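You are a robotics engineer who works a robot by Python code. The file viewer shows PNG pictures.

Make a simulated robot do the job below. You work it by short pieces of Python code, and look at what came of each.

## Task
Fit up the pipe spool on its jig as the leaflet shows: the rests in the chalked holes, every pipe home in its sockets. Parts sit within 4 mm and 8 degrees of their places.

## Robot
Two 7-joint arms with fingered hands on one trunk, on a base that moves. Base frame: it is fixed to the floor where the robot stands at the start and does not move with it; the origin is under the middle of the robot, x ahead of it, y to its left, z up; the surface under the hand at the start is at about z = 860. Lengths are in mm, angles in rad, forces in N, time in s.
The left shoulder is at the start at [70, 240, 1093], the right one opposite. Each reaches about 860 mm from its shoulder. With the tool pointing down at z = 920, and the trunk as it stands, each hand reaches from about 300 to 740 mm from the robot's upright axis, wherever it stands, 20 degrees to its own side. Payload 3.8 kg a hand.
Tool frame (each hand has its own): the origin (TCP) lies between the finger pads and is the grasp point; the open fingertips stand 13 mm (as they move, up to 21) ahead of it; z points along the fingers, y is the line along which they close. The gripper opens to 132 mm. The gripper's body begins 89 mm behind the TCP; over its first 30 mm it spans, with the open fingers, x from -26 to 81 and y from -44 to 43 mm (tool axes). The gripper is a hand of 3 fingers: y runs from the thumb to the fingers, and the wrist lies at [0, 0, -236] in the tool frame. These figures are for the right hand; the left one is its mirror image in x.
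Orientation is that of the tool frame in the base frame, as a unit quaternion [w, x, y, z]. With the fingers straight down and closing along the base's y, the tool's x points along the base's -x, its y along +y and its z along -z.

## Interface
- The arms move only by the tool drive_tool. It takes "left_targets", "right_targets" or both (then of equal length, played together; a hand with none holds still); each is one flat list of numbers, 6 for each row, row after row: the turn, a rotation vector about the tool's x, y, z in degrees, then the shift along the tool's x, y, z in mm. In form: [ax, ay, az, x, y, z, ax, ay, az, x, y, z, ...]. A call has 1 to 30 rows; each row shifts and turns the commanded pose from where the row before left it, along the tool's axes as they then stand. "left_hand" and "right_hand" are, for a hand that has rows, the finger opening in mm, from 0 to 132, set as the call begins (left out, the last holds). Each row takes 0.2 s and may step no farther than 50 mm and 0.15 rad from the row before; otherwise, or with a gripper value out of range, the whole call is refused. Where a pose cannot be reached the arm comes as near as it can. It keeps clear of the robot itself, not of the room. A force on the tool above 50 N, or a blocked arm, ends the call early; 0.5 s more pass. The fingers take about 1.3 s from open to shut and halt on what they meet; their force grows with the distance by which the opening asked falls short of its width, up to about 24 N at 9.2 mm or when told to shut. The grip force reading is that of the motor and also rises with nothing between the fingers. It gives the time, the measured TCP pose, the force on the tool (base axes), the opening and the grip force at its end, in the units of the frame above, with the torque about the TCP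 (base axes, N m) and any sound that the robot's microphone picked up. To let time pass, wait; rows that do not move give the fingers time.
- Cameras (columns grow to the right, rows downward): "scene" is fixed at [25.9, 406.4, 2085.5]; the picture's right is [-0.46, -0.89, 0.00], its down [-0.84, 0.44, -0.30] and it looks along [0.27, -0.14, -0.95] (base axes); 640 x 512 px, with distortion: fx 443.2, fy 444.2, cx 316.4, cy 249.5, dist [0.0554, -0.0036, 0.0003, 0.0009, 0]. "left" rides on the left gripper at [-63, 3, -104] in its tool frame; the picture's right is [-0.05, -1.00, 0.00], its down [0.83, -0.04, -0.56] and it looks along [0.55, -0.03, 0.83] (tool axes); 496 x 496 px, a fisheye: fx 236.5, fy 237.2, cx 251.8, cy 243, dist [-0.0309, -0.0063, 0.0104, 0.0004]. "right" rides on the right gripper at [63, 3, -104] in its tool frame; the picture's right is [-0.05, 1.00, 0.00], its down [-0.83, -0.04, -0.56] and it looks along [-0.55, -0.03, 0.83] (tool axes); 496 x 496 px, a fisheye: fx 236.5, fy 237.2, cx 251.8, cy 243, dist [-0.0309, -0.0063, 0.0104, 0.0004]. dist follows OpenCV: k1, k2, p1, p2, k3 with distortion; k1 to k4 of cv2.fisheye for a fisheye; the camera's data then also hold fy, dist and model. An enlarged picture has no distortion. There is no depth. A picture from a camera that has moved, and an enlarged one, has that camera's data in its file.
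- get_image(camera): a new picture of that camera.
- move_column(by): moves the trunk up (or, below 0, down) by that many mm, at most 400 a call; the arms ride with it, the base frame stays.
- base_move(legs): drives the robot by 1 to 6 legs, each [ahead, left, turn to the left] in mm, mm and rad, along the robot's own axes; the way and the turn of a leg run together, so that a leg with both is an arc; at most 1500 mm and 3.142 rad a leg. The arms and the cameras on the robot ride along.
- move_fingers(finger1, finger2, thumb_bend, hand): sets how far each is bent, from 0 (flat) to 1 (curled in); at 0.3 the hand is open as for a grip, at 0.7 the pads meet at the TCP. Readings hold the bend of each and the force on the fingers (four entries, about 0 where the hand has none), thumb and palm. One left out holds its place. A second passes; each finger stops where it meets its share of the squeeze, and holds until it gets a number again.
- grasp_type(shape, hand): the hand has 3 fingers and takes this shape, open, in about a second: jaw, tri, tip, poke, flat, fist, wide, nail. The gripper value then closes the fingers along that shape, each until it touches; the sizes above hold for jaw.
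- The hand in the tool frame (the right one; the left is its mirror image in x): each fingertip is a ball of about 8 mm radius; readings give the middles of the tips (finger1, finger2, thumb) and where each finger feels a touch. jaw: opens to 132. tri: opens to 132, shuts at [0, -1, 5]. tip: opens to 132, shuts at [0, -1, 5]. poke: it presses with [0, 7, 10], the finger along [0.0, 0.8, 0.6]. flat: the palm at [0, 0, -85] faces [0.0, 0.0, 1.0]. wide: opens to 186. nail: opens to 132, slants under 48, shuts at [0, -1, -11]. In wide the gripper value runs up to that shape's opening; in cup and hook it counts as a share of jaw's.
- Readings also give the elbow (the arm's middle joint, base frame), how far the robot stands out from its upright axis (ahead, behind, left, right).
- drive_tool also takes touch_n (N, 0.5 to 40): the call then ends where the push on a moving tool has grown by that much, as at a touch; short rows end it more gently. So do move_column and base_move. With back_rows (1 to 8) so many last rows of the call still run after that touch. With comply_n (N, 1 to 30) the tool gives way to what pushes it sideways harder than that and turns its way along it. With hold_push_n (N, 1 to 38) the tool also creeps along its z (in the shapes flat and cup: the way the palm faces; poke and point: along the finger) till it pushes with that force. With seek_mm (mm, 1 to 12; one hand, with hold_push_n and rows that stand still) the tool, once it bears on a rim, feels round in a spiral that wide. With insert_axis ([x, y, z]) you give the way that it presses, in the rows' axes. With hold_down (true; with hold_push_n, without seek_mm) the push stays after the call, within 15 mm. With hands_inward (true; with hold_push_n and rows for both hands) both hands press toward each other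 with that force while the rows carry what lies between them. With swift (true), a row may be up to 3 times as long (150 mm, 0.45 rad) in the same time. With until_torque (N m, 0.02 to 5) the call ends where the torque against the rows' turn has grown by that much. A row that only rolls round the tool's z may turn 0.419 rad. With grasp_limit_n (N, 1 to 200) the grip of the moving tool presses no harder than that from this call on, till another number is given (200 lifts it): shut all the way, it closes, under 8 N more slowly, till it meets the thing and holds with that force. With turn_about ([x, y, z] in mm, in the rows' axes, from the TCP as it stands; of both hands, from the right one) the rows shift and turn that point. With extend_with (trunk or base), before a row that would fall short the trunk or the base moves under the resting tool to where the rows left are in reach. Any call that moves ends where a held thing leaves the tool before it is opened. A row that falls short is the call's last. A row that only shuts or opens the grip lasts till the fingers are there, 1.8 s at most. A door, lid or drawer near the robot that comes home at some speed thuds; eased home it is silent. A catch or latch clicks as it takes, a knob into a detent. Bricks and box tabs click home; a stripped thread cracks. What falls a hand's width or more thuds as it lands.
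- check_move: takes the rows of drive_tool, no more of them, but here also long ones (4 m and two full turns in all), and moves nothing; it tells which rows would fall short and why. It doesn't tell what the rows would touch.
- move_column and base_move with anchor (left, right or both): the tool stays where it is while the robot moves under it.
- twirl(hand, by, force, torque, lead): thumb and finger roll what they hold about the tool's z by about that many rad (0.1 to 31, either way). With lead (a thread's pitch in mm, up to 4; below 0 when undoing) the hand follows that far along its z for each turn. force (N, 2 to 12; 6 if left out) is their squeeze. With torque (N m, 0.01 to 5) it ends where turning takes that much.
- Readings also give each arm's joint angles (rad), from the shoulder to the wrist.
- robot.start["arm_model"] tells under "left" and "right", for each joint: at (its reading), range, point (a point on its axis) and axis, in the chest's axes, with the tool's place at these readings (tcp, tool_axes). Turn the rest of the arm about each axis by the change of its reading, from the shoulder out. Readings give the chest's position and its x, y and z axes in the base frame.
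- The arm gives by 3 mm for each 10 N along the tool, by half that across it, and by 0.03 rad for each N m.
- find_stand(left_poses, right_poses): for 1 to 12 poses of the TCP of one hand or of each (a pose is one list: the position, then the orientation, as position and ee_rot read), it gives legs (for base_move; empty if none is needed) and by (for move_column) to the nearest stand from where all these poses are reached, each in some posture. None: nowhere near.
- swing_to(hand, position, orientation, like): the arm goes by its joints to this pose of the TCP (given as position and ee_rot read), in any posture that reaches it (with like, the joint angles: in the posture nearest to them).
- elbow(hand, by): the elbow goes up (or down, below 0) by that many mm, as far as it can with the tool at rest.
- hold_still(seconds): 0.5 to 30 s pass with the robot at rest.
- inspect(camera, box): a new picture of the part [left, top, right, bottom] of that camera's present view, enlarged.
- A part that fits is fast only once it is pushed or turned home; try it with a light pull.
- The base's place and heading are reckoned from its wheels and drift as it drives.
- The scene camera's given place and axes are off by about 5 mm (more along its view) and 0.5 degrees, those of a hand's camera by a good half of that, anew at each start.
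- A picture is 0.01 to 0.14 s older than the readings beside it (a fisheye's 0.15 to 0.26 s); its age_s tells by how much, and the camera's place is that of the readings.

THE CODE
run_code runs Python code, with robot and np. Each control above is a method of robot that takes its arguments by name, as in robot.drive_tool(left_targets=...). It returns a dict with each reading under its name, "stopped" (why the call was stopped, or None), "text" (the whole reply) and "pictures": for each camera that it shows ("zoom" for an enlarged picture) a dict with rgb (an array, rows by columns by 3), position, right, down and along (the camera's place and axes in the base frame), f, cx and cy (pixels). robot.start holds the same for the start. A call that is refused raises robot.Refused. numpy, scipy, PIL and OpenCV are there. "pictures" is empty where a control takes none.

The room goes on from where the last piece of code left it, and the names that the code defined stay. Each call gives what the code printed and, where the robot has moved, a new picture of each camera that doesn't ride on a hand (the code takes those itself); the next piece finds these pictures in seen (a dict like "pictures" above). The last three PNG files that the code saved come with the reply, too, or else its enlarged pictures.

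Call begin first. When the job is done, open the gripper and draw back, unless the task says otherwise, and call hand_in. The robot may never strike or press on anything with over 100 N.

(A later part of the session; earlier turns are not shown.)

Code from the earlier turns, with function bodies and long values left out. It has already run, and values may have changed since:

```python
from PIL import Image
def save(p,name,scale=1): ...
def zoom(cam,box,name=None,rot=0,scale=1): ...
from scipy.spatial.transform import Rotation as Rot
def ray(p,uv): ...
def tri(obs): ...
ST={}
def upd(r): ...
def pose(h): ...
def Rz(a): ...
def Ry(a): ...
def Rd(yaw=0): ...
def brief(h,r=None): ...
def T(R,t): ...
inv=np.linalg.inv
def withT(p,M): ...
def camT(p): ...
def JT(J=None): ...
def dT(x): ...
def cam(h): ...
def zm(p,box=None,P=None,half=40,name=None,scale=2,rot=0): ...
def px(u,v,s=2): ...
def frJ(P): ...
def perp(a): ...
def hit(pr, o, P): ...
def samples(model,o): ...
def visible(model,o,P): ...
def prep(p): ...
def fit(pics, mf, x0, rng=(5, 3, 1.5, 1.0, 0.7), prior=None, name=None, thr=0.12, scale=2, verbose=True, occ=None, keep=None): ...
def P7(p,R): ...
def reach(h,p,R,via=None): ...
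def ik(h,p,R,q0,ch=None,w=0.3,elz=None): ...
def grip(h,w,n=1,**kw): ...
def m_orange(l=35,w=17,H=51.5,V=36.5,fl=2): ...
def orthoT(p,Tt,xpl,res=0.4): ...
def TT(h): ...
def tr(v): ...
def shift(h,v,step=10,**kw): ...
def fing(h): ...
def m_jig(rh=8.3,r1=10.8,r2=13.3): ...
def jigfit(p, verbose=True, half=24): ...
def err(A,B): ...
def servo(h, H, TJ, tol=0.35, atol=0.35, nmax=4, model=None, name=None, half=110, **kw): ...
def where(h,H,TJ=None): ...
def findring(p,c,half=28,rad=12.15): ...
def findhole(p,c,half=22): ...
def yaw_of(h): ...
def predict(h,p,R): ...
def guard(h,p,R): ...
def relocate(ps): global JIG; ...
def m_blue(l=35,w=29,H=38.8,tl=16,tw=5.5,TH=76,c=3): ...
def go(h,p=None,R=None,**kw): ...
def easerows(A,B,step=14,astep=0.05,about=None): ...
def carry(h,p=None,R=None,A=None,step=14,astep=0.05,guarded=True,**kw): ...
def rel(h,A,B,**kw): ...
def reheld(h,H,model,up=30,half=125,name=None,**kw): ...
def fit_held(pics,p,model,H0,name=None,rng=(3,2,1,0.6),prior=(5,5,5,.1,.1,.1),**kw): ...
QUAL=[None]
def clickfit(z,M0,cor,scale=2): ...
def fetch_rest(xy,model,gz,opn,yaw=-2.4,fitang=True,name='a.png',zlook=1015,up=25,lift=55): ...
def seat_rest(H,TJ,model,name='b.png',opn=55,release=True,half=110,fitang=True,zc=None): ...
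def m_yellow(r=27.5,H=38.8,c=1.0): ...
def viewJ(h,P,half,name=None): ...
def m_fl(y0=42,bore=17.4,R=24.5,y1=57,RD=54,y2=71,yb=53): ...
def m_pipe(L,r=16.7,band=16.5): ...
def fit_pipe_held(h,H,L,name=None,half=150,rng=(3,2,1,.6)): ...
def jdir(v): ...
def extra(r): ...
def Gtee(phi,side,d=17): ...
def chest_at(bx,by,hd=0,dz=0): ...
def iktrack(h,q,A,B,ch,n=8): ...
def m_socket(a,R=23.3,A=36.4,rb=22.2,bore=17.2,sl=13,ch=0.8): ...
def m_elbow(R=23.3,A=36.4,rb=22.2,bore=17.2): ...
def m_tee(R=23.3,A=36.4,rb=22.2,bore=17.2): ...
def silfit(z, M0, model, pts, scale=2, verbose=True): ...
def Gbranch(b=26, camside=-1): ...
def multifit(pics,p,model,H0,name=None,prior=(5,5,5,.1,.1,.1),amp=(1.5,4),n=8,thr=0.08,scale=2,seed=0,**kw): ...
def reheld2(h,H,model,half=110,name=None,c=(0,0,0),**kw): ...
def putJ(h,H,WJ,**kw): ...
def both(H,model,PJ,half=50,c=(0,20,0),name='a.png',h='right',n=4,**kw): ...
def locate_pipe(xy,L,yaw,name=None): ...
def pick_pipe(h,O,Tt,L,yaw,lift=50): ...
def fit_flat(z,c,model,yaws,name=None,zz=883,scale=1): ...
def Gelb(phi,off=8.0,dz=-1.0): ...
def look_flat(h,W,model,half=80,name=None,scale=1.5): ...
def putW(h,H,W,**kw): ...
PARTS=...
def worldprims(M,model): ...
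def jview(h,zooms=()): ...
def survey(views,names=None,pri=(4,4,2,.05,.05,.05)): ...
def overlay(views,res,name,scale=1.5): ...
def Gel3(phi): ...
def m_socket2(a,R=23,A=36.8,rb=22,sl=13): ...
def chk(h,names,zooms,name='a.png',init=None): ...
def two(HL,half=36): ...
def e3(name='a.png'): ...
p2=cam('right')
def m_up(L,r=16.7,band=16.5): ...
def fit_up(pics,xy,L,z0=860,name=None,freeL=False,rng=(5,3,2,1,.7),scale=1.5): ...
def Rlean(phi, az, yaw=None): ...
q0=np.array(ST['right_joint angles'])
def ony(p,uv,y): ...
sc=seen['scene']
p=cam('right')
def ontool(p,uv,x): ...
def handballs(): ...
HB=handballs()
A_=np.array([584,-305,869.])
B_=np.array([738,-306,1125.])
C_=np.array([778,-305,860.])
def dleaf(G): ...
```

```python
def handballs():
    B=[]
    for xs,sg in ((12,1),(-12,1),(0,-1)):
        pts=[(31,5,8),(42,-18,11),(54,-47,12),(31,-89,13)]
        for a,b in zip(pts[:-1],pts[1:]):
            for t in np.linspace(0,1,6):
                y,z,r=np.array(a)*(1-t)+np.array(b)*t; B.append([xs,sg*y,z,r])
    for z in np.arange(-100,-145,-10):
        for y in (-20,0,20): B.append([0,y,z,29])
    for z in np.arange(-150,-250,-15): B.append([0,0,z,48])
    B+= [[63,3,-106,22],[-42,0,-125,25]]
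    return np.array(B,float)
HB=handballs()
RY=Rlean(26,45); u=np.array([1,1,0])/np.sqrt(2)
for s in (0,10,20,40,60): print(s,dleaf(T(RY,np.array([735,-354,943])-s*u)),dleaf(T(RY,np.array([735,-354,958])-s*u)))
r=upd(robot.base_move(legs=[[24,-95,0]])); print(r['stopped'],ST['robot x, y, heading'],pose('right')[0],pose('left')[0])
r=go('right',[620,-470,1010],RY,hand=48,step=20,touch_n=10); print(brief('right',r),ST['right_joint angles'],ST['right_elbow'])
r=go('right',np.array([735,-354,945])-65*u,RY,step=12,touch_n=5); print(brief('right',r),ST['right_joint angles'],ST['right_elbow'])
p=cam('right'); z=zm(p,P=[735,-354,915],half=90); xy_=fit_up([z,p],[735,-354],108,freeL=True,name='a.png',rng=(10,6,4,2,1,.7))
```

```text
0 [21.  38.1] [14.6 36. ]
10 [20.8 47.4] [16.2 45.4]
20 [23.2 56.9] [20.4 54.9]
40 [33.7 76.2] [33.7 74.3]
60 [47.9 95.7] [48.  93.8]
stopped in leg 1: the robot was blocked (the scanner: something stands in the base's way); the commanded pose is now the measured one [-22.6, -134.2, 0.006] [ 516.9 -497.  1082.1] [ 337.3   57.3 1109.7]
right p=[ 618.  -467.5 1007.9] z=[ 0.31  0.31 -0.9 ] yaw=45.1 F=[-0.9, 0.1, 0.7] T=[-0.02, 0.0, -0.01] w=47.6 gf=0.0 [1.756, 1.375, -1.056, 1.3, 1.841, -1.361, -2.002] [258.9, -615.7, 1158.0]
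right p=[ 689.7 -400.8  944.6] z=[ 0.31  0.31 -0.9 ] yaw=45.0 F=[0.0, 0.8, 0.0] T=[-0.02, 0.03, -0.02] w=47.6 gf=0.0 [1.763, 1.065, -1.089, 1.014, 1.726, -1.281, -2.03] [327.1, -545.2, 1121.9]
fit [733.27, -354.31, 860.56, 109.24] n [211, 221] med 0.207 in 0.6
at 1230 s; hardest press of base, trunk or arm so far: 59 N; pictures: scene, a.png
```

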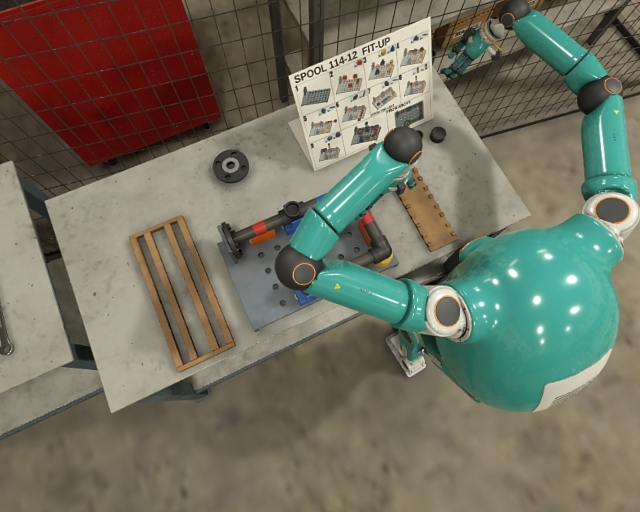

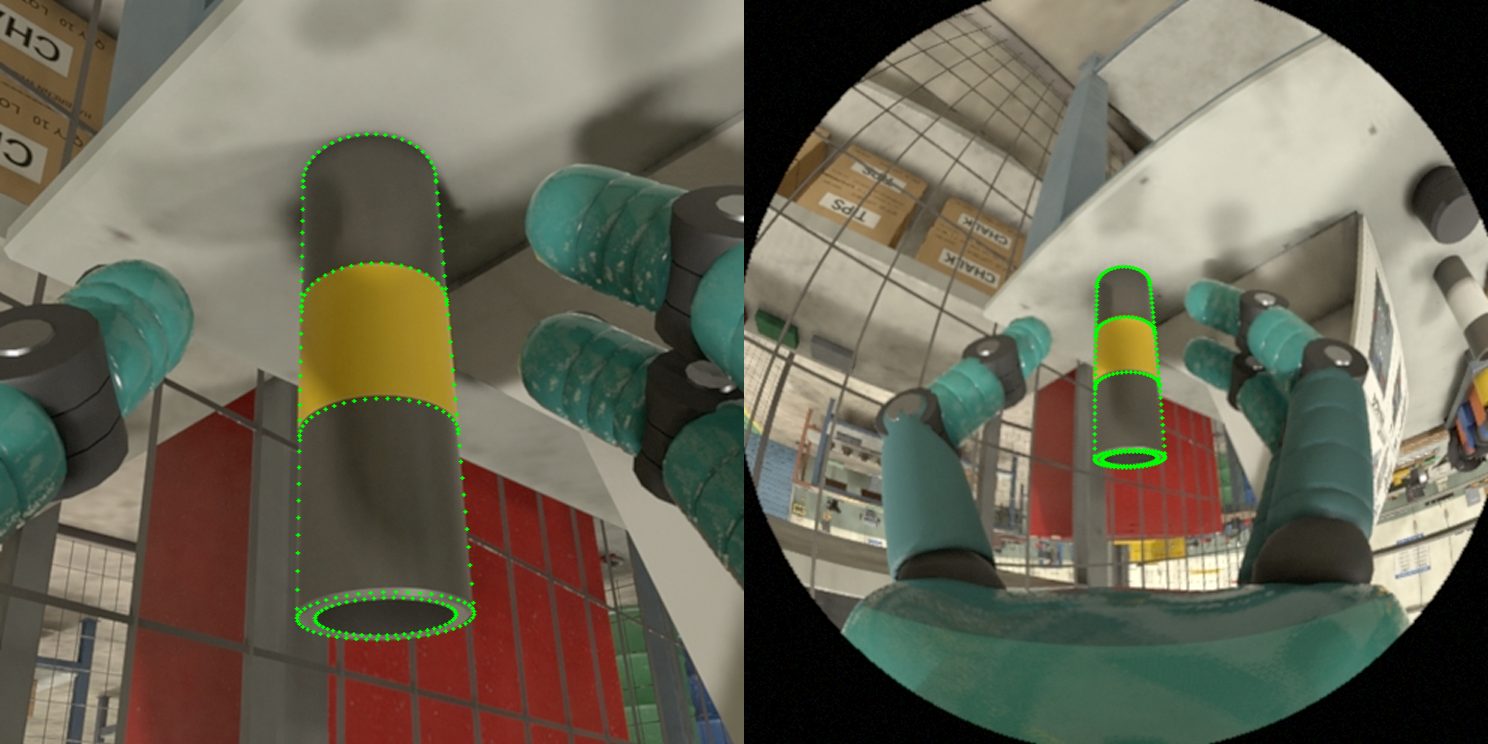

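```python
LY=109.2
def Gup(P,R,off=0.0): return T(R,np.array(P,float)-R@[0,off,4.5])
G=Gup([xy_[0],xy_[1],942],RY,-1.0); print(ik('right',G[:3,3],G[:3,:3],np.array(ST['right_joint angles'])))
r=rel('right',p['Tt'],tr(-28*u)@G,step=6,touch_n=3); print(brief('right',r))
p=cam('right'); z=zm(p,P=[735,-354,920],half=100); xy_=fit_up([z,p],xy_[:2],LY,freeL=True,rng=(3,2,1,.7))
G=Gup([xy_[0],xy_[1],xy_[2]+82],RY,-1.0)
r=rel('right',p['Tt'],G,step=4,touch_n=2); print(brief('right',r),ST['right_joint angles'])
p=cam('right'); z=zm(p,P=[735,-354,930],half=130); xy_=fit_up([z,p],xy_[:2],LY,freeL=False,rng=(3,2,1,.7),name='a.png')
print((inv(p['Tt'])@[xy_[0],xy_[1],xy_[2]+82,1]))
```

```text
(array([ 1.87,  0.83, -1.12,  0.68,  1.7 , -1.3 , -2.12]), 0.0009483142876046921, array([ 364.06, -473.74, 1126.3 ]))
right p=[ 711.2 -375.3  946.1] z=[ 0.31  0.31 -0.9 ] yaw=45.1 F=[-1.2, -0.7, 0.3] T=[0.01, 0.02, 0.0] w=47.6 gf=0.1
fit [733.69, -354.21, 860.42, 109.7] n [217, 221] med 0.242 in 0.59
right p=[ 732.1 -355.9  945.2] z=[ 0.31  0.3  -0.9 ] yaw=44.8 F=[0.8, 0.9, -0.2] T=[0.0, 0.02, 0.04] w=47.6 gf=0.0 [1.866, 0.817, -1.098, 0.658, 1.682, -1.304, -2.126]
fit [733.25, -354.98, 860.68, 109.2] n [220, 214] med 0.228 in 0.64
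[ 1.24 -0.38  2.95  1.  ]
at 1235 s; hardest press of base, trunk or arm so far: 59 N; pictures: scene, a.png
```

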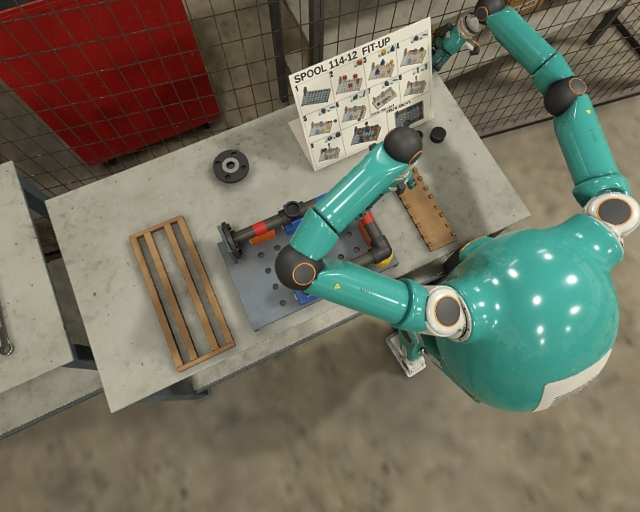

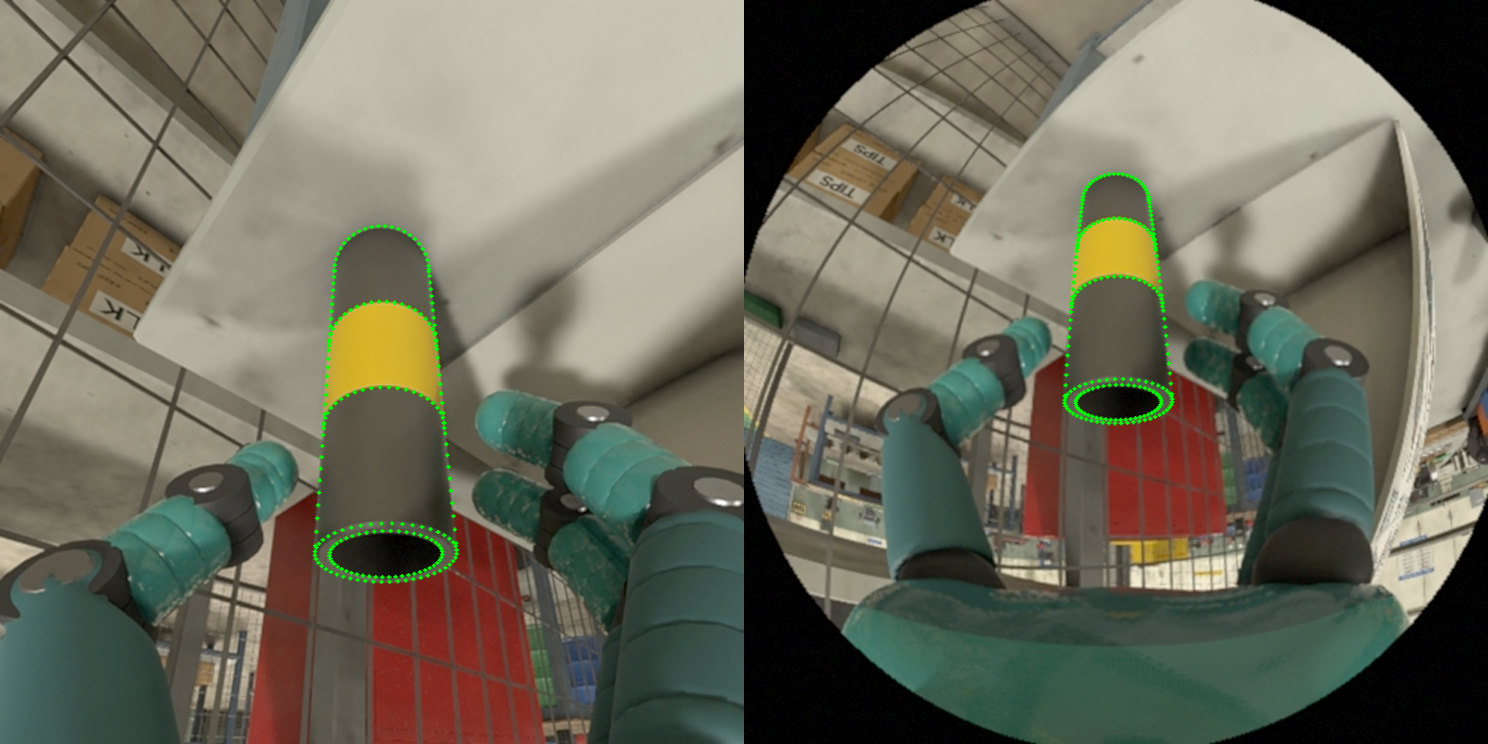

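```python
G=Gup([xy_[0],xy_[1],xy_[2]+82],RY,-0.5)
r=rel('right',p['Tt'],G,step=1); 
p=cam('right'); z=zm(p,P=[735,-354,930],half=130); xy_=fit_up([z,p],xy_[:2],LY,freeL=False,rng=(2,1,.7))
Hy=inv(p['Tt'])@tr([xy_[0],xy_[1],xy_[2]+LY/2]); print(inv(p['Tt'])@[xy_[0],xy_[1],xy_[2]+82,1])
grip('right',36,2); print(fing('right'))
grip('right',0,2); print(fing('right'),ST['right_mean force'])
r=carry('right',pose('right')[0]+[0,0,10],step=3); print(brief('right',r))
def held_up(h,H,L,name=None,half=130,rng=(4,3,2,1,.6)):
    p=cam(h); z=zm(p,P=(p['Tt']@H)[:3,3]+[0,0,10],half=half)
    Hn=fit_held([z,p],p,m_up(L),H,name=name,prior=(3,3,3,.08,.08,1e-4),rng=rng,scale=1.5)
    W=p['Tt']@Hn; print(' axis',np.degrees(W[:2,2]).round(2),'foot',(W@[0,0,-L/2,1])[:3]); return Hn,p
Hy,p=held_up('right',Hy,LY,'a.png'); print(ST['right_mean force'])
```

```text
fit [734.12, -353.77, 860.54, 109.2] n [196, 199] med 0.211 in 0.66
[-0.3   0.15  5.86  1.  ]
w=36.6 gf=0.1 ff=[0.0, 0.0, 0.0, 0.1, 0.0, 0.0] tips=[[11.9, 25.8, 5.1], [-12.5, 26.1, 5.5], [0.0, -28.0, 3.4]]
w=27.9 gf=24.2 ff=[10.7, 10.5, 0.0, 0.0, 21.0, 0.0] tips=[[12.2, 19.8, 5.6], [-11.6, 19.5, 5.5], [0.1, -22.8, 3.9]] [-0.24, 0.04, -0.01]
right p=[ 731.4 -357.2  957. ] z=[ 0.31  0.31 -0.9 ] yaw=44.8 F=[-0.3, 0.2, -1.9] T=[-0.01, 0.0, -0.03] w=27.6 gf=23.8
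held delta [-0.53  0.23  1.25] [ 1.1  -2.11 -0.  ] q (386, 0.135, 0.8)
 axis [-2.05 -0.99] foot [ 734.92 -353.87  870.6 ]
[-0.21, 0.01, -2.38]
at 1241 s; hardest press of base, trunk or arm so far: 59 N; pictures: scene, a.png
```

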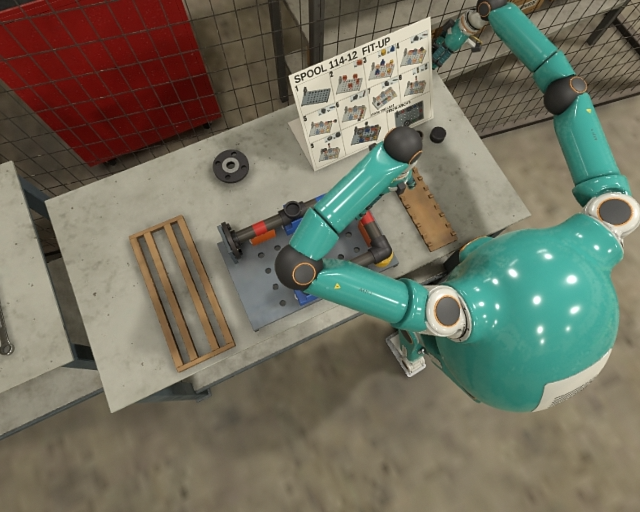

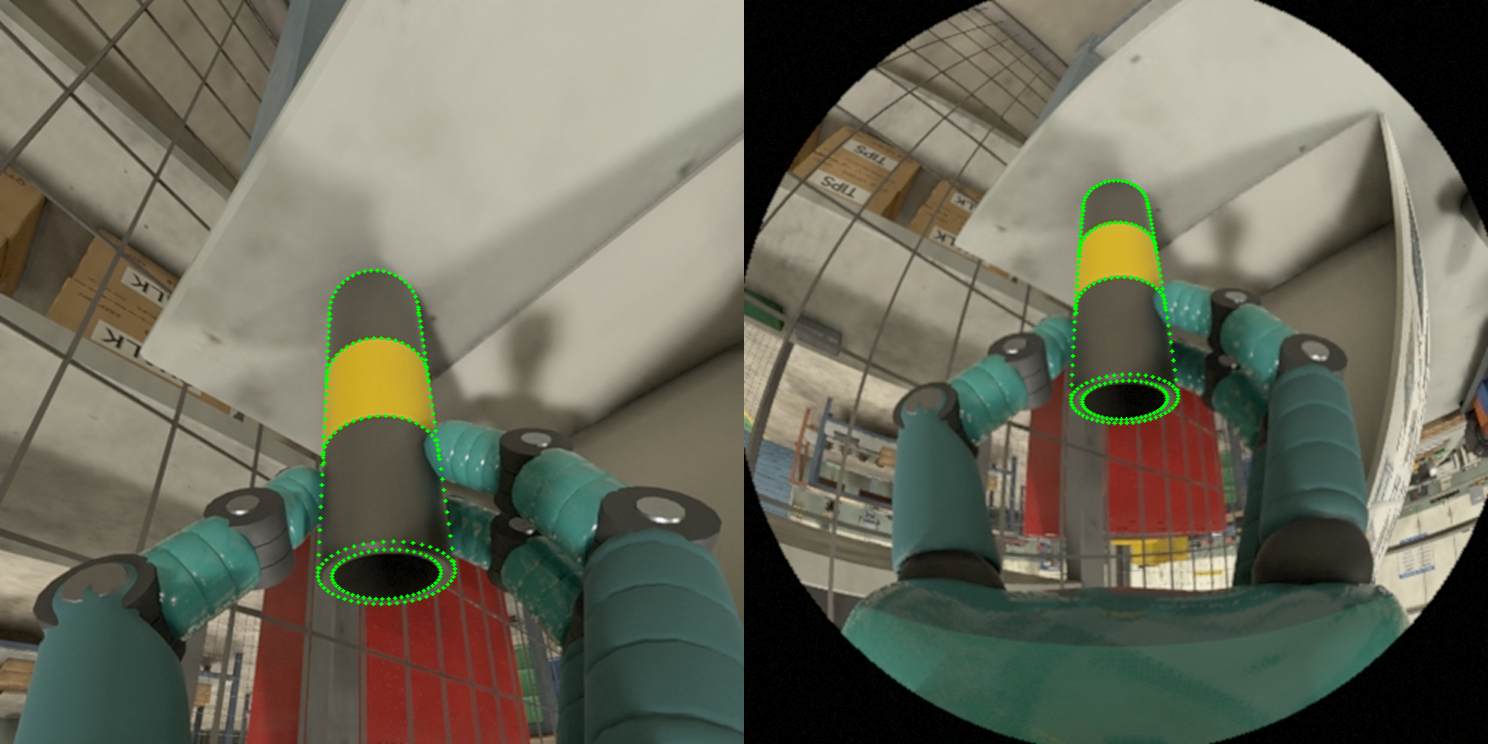

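```python
r=carry('right',[708,-377,957],step=6)
r=carry('right',[560,-374,960],step=10); print(brief('right',r))
r=carry('right',[410,-345,990],step=12); print(brief('right',r),ST['right_joint angles'],ST['right_elbow'])
Hy,p=held_up('right',Hy,LY)
r=upd(robot.base_move(legs=[[-25,30,0],[0,200,0]])); print(r['stopped'],ST['robot x, y, heading'],pose('right')[0],pose('left')[0])
Hy,p=held_up('right',Hy,LY,'a.png'); print(ST['right_mean force'])
```

```text
right p=[ 559.9 -375.1  960.3] z=[ 0.31  0.31 -0.9 ] yaw=44.6 F=[-0.2, -0.1, -2.8] T=[-0.05, 0.0, 0.0] w=27.8 gf=24.3
right p=[ 408.8 -345.5  988.2] z=[ 0.31  0.31 -0.9 ] yaw=44.8 F=[-0.5, -0.5, -1.7] T=[0.02, 0.02, 0.02] w=27.8 gf=23.9 [1.646, 1.716, -0.935, 2.334, 1.772, -1.164, -1.262] [169.9, -663.4, 1185.9]
held delta [ 1.1   0.75 -0.43] [ 1.08 -1.08  0.  ] q (382, 0.145, 0.71)
 axis [-3.17 -2.04] foot [ 414.2  -340.15  903.14]
None [-44.3, 90.7, -0.003] [ 385.2 -119.1  989.2] [ 313.4  283.3 1111.2]
held delta [-0.07 -0.13  0.15] [ 0.1  -0.02  0.  ] q (389, 0.156, 0.75)
 axis [-3.12 -2.13] foot [ 391.19 -113.35  903.1 ]
[-0.31, -0.17, -2.49]
at 1254 s; hardest press of base, trunk or arm so far: 59 N; pictures: scene, a.png
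```

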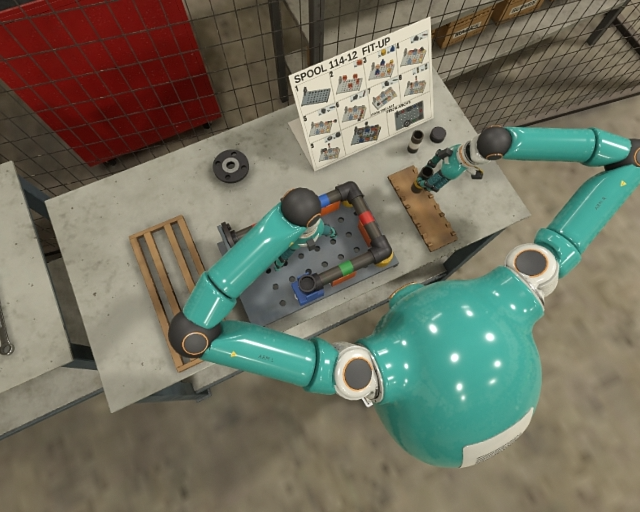

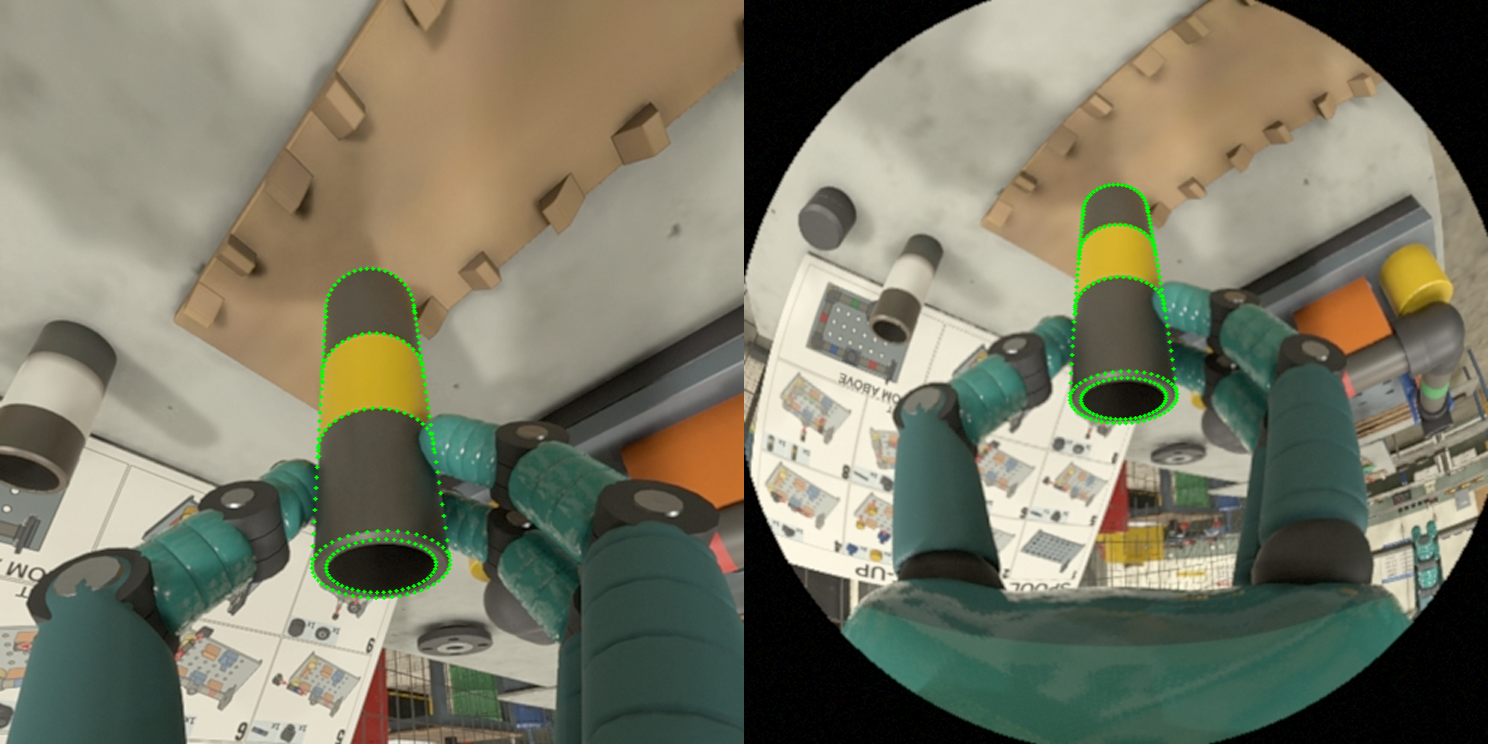

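```python
ps=[cam('left')]
r=go('left',[330,350,1080],Rd(25),step=25); ps.append(cam('left'))
r=go('left',[345,420,1065],Rd(55),step=25); ps.append(cam('left')); print(ST['left_joint angles'],ST['left_elbow'])
relocate(ps); save(ps[-1],'l.png',1.5)
PE=frJ([-200,-75,85.4+82+30])
for az in (45,60,75,90):
    R=Rlean(29,az); q,e,el=ik('right',PE,R,np.array(ST['right_joint angles'])); print(az,q.round(2),round(e,1),el.round())
```

```text
[2.143, 1.756, -1.258, 2.049, -1.103, 1.792, 0.223] [133.4, 617.2, 1223.5]
yaws [-2.18 -2.24 -2.23] sd [0.35 0.4  0.58] JIG [467.43 370.48 892.47  -2.22  50.  ]
45 [ 2.51  0.36 -1.17  1.82  1.61 -1.41 -0.26] 0.0 [ 299.  -54. 1286.]
60 [ 2.44  0.42 -1.14  1.84  1.63 -1.33 -0.55] 0.0 [ 313.  -75. 1271.]
75 [ 2.37  0.45 -1.11  1.83  1.7  -1.27 -0.88] 0.0 [ 324.  -90. 1255.]
90 [ 2.3   0.46 -1.08  1.77  1.79 -1.26 -1.23] 0.0 [ 333.  -96. 1236.]
at 1259 s; hardest press of base, trunk or arm so far: 59 N; pictures: scene, l.png
```

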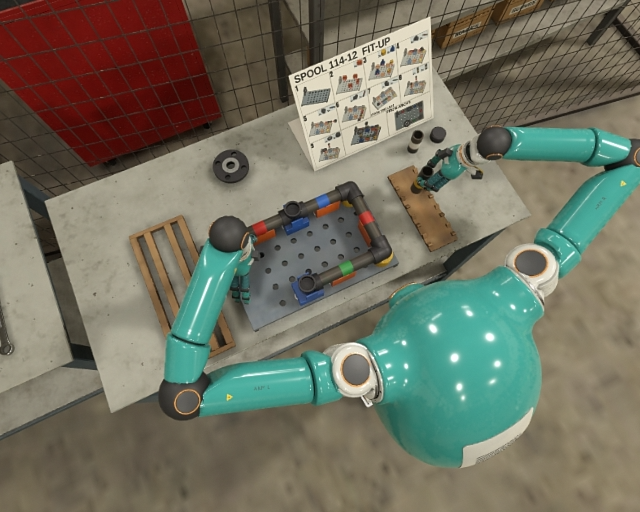

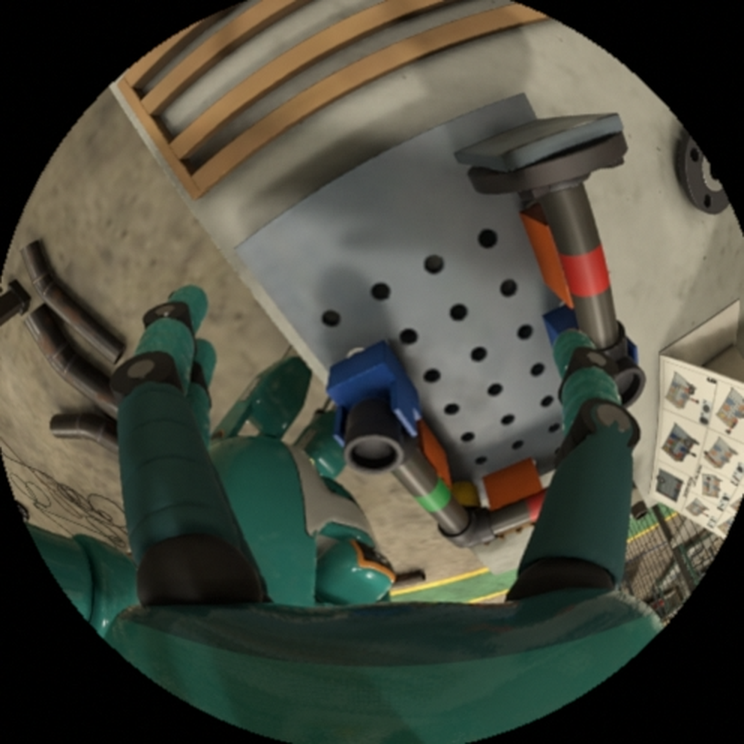

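```python
RL=Rz(15)@Ry(15)@Rd(0)
r=go('left',[405,345,1075],RL,step=20); print(brief('left',r),ST['left_joint angles'],ST['left_elbow'])
def tgt_up(H,WJ,az):
    # pipe pose at WJ (position in jig), spun so that the tool leans toward azimuth az
    best=None
    for s in np.arange(0,360,0.5):
        W=T(Rz(s),WJ); G=JT()@W@inv(H); a=np.degrees(np.arctan2(G[0,1]*-1,G[1,1])); d=abs((a-az+180)%360-180)
        if best is None or d<best[0]: best=(d,W)
    return best[1]
TYP=tgt_up(Hy,[-200,-75,85.4+LY/2],88)
r=carry('right',[380,-100,1085],step=10); print(brief('right',r),ST['right_joint angles'],ST['right_elbow'])
G=JT()@tr([60,-100,32])@TYP@inv(Hy)
r=carry('right',G[:3,3],G[:3,:3],step=12); print(brief('right',r),ST['right_joint angles'],ST['right_elbow'])
r=putJ('right',Hy,tr([0,0,30])@TYP,step=9); print(brief('right',r),ST['right_joint angles'],ST['right_elbow'])
Hy,p=held_up('right',Hy,LY,'a.png'); Jp=jigfit(p); W=inv(Jp)@p['Tt']@Hy; print(err(W,TYP))
pl=cam('left'); save(pl,'l.png',1.5)
```

```text
left p=[ 404.5  344.8 1075.4] z=[-0.25 -0.07 -0.97] yaw=14.9 F=[-0.6, 0.0, -0.7] T=[-0.01, -0.03, -0.03] w=131.8 gf=0.2 [2.178, 1.356, -1.323, 1.625, -0.979, 1.92, -0.442] [243.2, 549.1, 1227.5]
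right p=[ 380.8  -99.4 1084. ] z=[ 0.31  0.31 -0.9 ] yaw=44.8 F=[-0.2, 0.0, -2.5] T=[-0.01, 0.01, 0.0] w=26.9 gf=24.1 [1.841, 1.611, -0.803, 2.21, 1.937, -1.429, -1.197] [172.7, -423.5, 1202.5]
right p=[ 323.   197.7 1096. ] z=[ 0.    0.37 -0.93] yaw=87.8 F=[-0.3, 0.7, -1.7] T=[-0.01, -0.01, -0.02] w=26.9 gf=24.3 [2.182, 0.658, -0.967, 1.812, 1.878, -1.504, -1.368] [341.9, -170.1, 1214.2]
right p=[ 264.5  303.2 1096.1] z=[-0.01  0.38 -0.93] yaw=88.2 F=[-0.2, 1.2, -2.1] T=[0.01, -0.02, -0.01] w=26.3 gf=24.0 [2.334, 0.368, -1.028, 1.641, 1.833, -1.435, -1.232] [327.3, -67.3, 1234.0]
held delta [ 0.63  0.72 -0.5 ] [ 1.15 -0.53  0.  ] q (373, 0.163, 0.73)
 axis [ 0.76 -1.42] foot [ 262.73  307.68 1009.06]
jig n 6 res 0.08 d at tcp [-0.24 -0.74  0.24]
(array([-1.64,  2.21, 31.4 ]), array([ 1.29,  0.92, -0.01]))
at 1274 s; hardest press of base, trunk or arm so far: 59 N; pictures: scene, a.png, l.png
```

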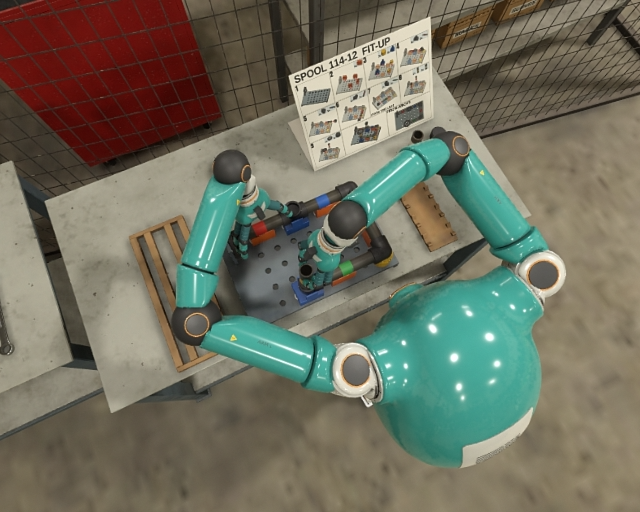

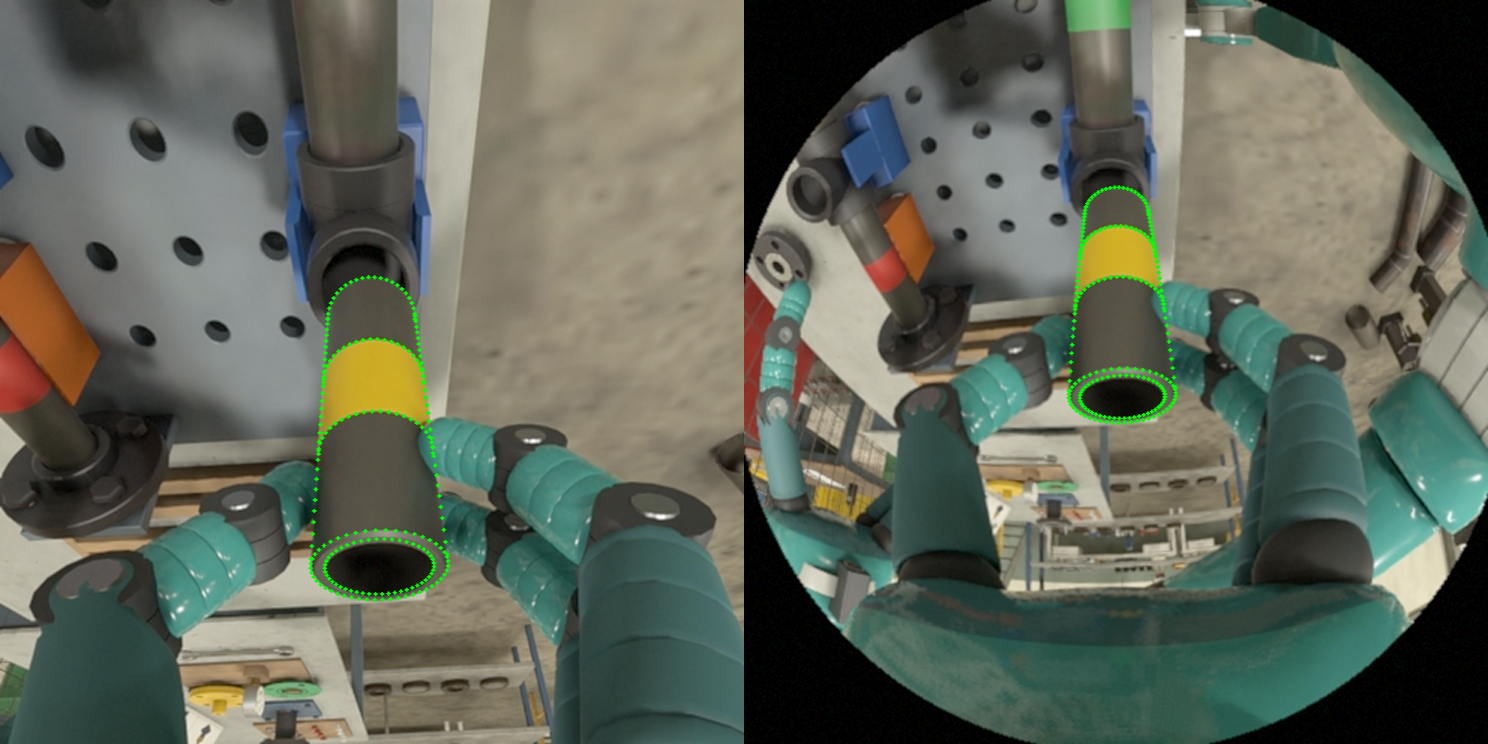

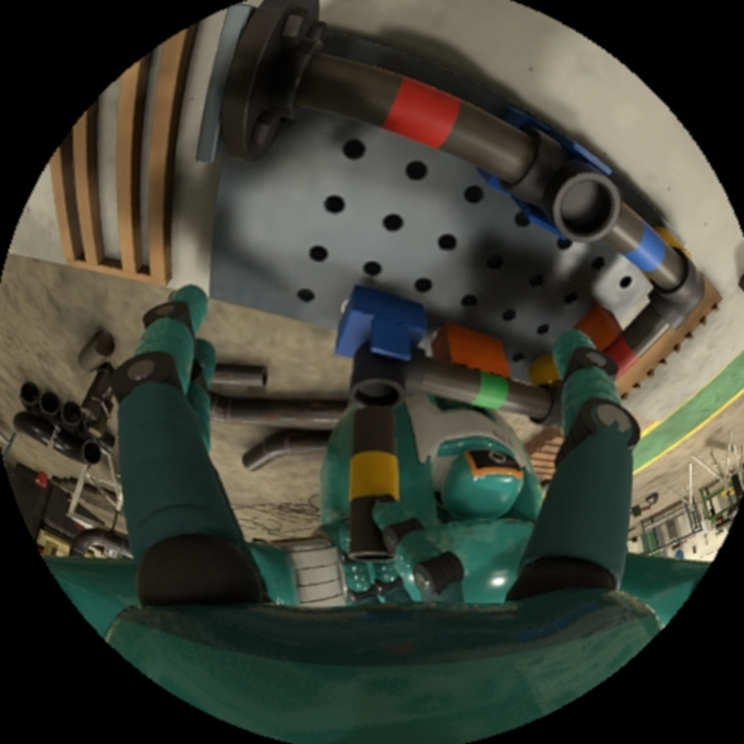

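```python
def sockerr(h,H,L,SN,Ws=None,name=None,ohalf=55):
    # offset of the held upright pipe's foot from socket SN's axis, each camera judging across its own view
    o='left' if h=='right' else 'right'
    Ws0,ms=PARTS[SN]; Ws=Ws0 if Ws is None else Ws
    p=cam(h); Jp=jigfit(p,verbose=False); z=zm(p,P=(p['Tt']@H)[:3,3]+[0,0,-5],half=130)
    H=fit_held([z,p],p,m_up(L),H,prior=(3,3,3,.08,.08,1e-4),rng=(3,2,1,.6),scale=1.5); W=inv(Jp)@p['Tt']@H
    mouth=(Ws@[0,36.8,0,1])[:3]
    z2=zm(p,P=(Jp@np.r_[mouth,1])[:3],half=45)
    po=cam(o); Jo=jigfit(po,verbose=False); zo=zm(po,P=(Jo@np.r_[mouth+[0,0,25],1])[:3],half=ohalf)
    V=[[withT(z2,inv(Jp)@camT(z2))],[withT(zo,inv(Jo)@camT(zo))]]
    A=[];b=[];t=[];shown=[]
    for k,v in enumerate(V):
        Wp=W
        if k==1:
            x=fit(v,lambda x:(W@dT(x),m_up(L)),np.zeros(6),rng=(3,2,1,.6),prior=(2,2,2,.03,.03,1e-4),verbose=False); Wp=W@dT(x); qp=QUAL[0]
        x=fit(v,lambda x:(Ws@dT(x),ms),np.zeros(6),rng=(3,2,1,.6),prior=(1.5,1.5,1.5,.02,.02,.02),verbose=False,thr=0.08,occ=worldprims(Wp,m_up(L))+[q for n in PARTS if n!=SN for q in worldprims(*PARTS[n])]); Wk=Ws@dT(x)
        m=(Wk@[0,36.8,0,1])[:3]; d=m-v[0]['position']; n=np.array([-d[1],d[0],0]); n/=np.linalg.norm(n)
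        foot=(Wp@[0,0,-L/2,1])[:3]; A.append(n[:2]); b.append(n@(foot-m)); t.append(n@Wp[:3,2]); shown.append((v[0],Wp,Wk))
        print('  cam',k,'mouth',m.round(2),'foot',foot.round(2),'sock tilt',np.degrees(n@Wk[:3,1]).round(2),QUAL[0])
    e=np.linalg.solve(A,b); tl=np.linalg.solve(A,t); gap=(W@[0,0,-L/2,1])[2]-mouth[2]
    print(' offset',e.round(2),'tilt',np.degrees(tl).round(2),'gap',round(gap,1))
    if name:
        ims=[]
        for v,Wp,Wk in shown:
            PARTS['_p']=(Wp,m_up(L)); overlay([v],{'_p':Wp,SN:Wk},'t.tif'); PARTS.pop('_p'); ims.append(np.array(Image.open('t.tif')))
        Image.fromarray(np.hstack(ims)).save(name)
    return H,p,Jp,W,e,tl,gap
def sockmove(h,p,Jp,W,L,e,tl,dz,**kw):
    foot=(W@[0,0,-L/2,1])[:3]; Rc=Rot.from_rotvec([tl[1],-tl[0],0]).as_matrix()
    D=tr(foot+[-e[0],-e[1],dz])@T(Rc,[0,0,0])@tr(-foot)
    return rel(h,p['Tt'],Jp@D@inv(Jp)@p['Tt'],**kw)
Hy,p,Jp,W,e,tl,gap=sockerr('right',Hy,LY,'elb3',name='a.png')
r=sockmove('right',p,Jp,W,LY,e,tl,6-gap,step=3,touch_n=3)
Hy,p,Jp,W,e,tl,gap=sockerr('right',Hy,LY,'elb3',name='b.png')
```

```text
held delta [ 0.02  0.02 -0.06] [-0.02  0.01 -0.  ] q (364, 0.159, 0.73)
  cam 0 mouth [-200.21  -73.69   98.95] foot [-202.55  -71.21  116.79] sock tilt -0.25 (146, 0.067, 0.93)
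  cam 1 mouth [-201.59  -75.52   97.14] foot [-208.33  -75.05  112.96] sock tilt -0.05 (141, 0.083, 0.94)
 offset [-2.35  2.04] tilt [ 0.89 -0.77] gap 18.0
held delta [-0.05 -0.01  0.03] [-0.03  0.01  0.  ] q (383, 0.166, 0.7)
  cam 0 mouth [-200.19  -73.76   98.94] foot [-200.7   -73.74  104.86] sock tilt -0.23 (125, 0.054, 0.9)
  cam 1 mouth [-201.79  -75.69   96.86] foot [-207.39  -77.71   99.9 ] sock tilt 0.06 (131, 0.089, 0.92)
 offset [-0.51 -0.21] tilt [-0.11 -0.54] gap 6.1
at 1277 s; hardest press of base, trunk or arm so far: 59 N; pictures: scene, a.png, b.png
```

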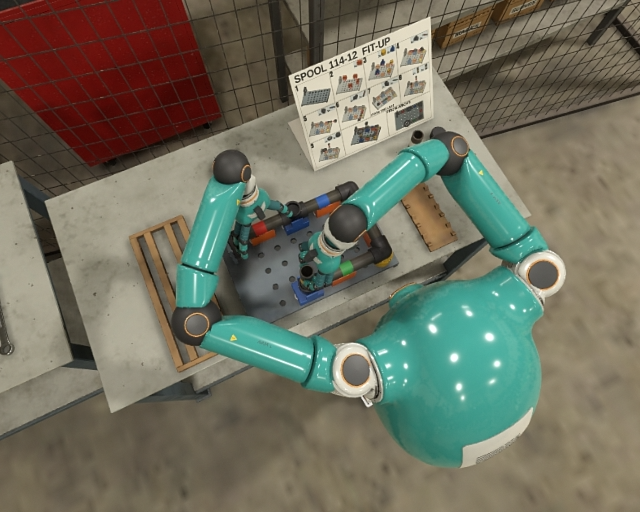

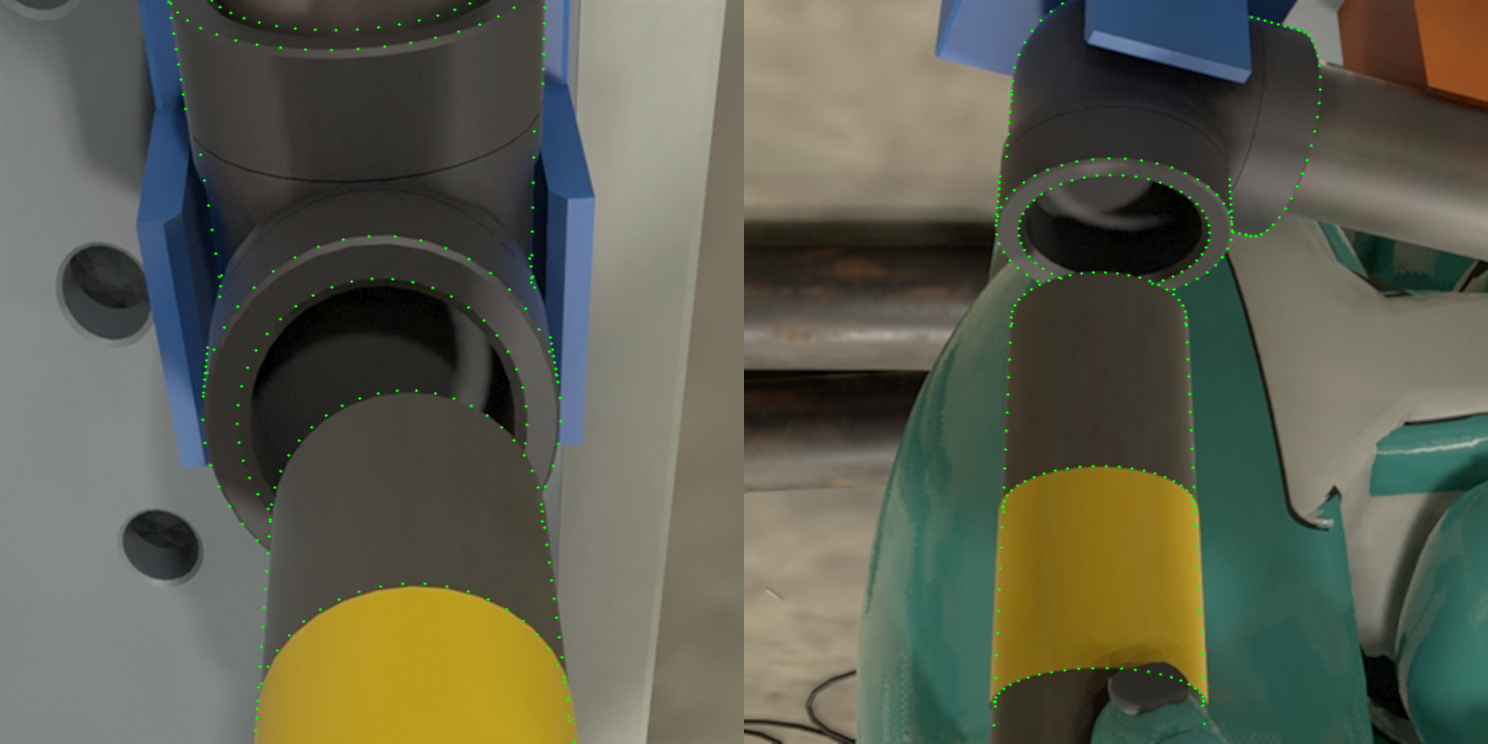

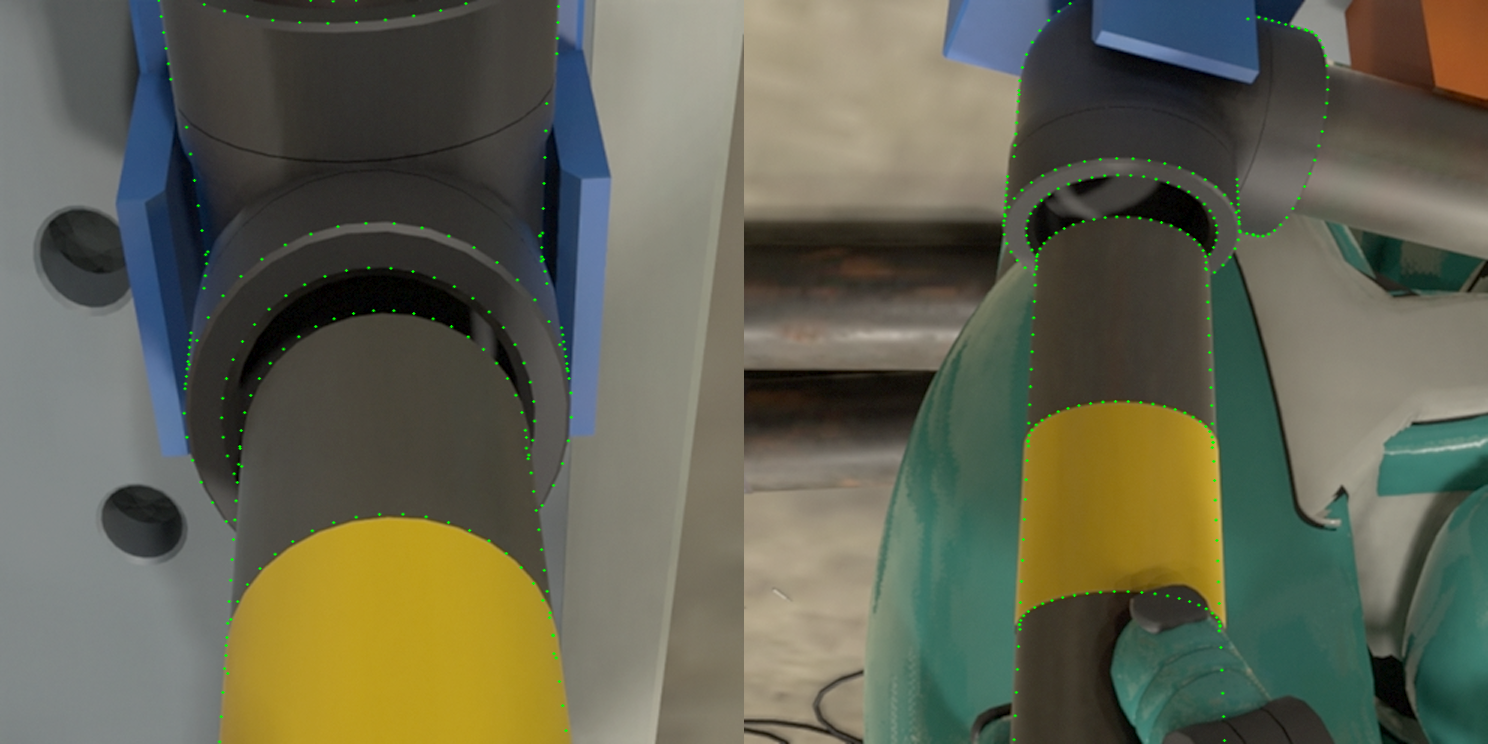

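```python
r=sockmove('right',p,Jp,W,LY,e,tl,-2,step=1,touch_n=3)
z0=pose('right')[0][2]
r=shift('right',[0,0,-21],step=1.2,touch_n=6); print(brief('right',r), pose('right')[0][2]-z0)
Hy,p,Jp,W,e,tl,gap=sockerr('right',Hy,LY,'elb3',name='b.png'); print(ST['right_mean force'],ST['right_wrist_torque'])
```

```text
right p=[ 265.3  303.6 1064.8] z=[ 0.    0.36 -0.93] yaw=88.4 F=[-0.7, 0.6, -0.4] T=[-0.04, -0.01, -0.02] w=26.7 gf=24.2 STOP: stopped in row 18 (right hand): the force on the tool changed by as much as was asked; the commanded pose now lies on the row's line, as far along as the tool got -18.40000000000009
held delta [-0.03  0.    0.16] [-0.02  0.04  0.  ] q (379, 0.181, 0.69)
  cam 0 mouth [-200.43  -73.57   98.9 ] foot [-200.32  -72.54   85.63] sock tilt -0.17 (110, 0.055, 0.91)
  cam 1 mouth [-201.96  -75.72   96.76] foot [-200.19  -74.78   85.21] sock tilt 0.04 (128, 0.087, 0.95)
 offset [0.1  0.34] tilt [0.07 0.38] gap -13.2
[0.36, 0.61, -0.14] [-0.02, 0.0, 0.01]
at 1284 s; hardest press of base, trunk or arm so far: 59 N; pictures: scene, b.png
```

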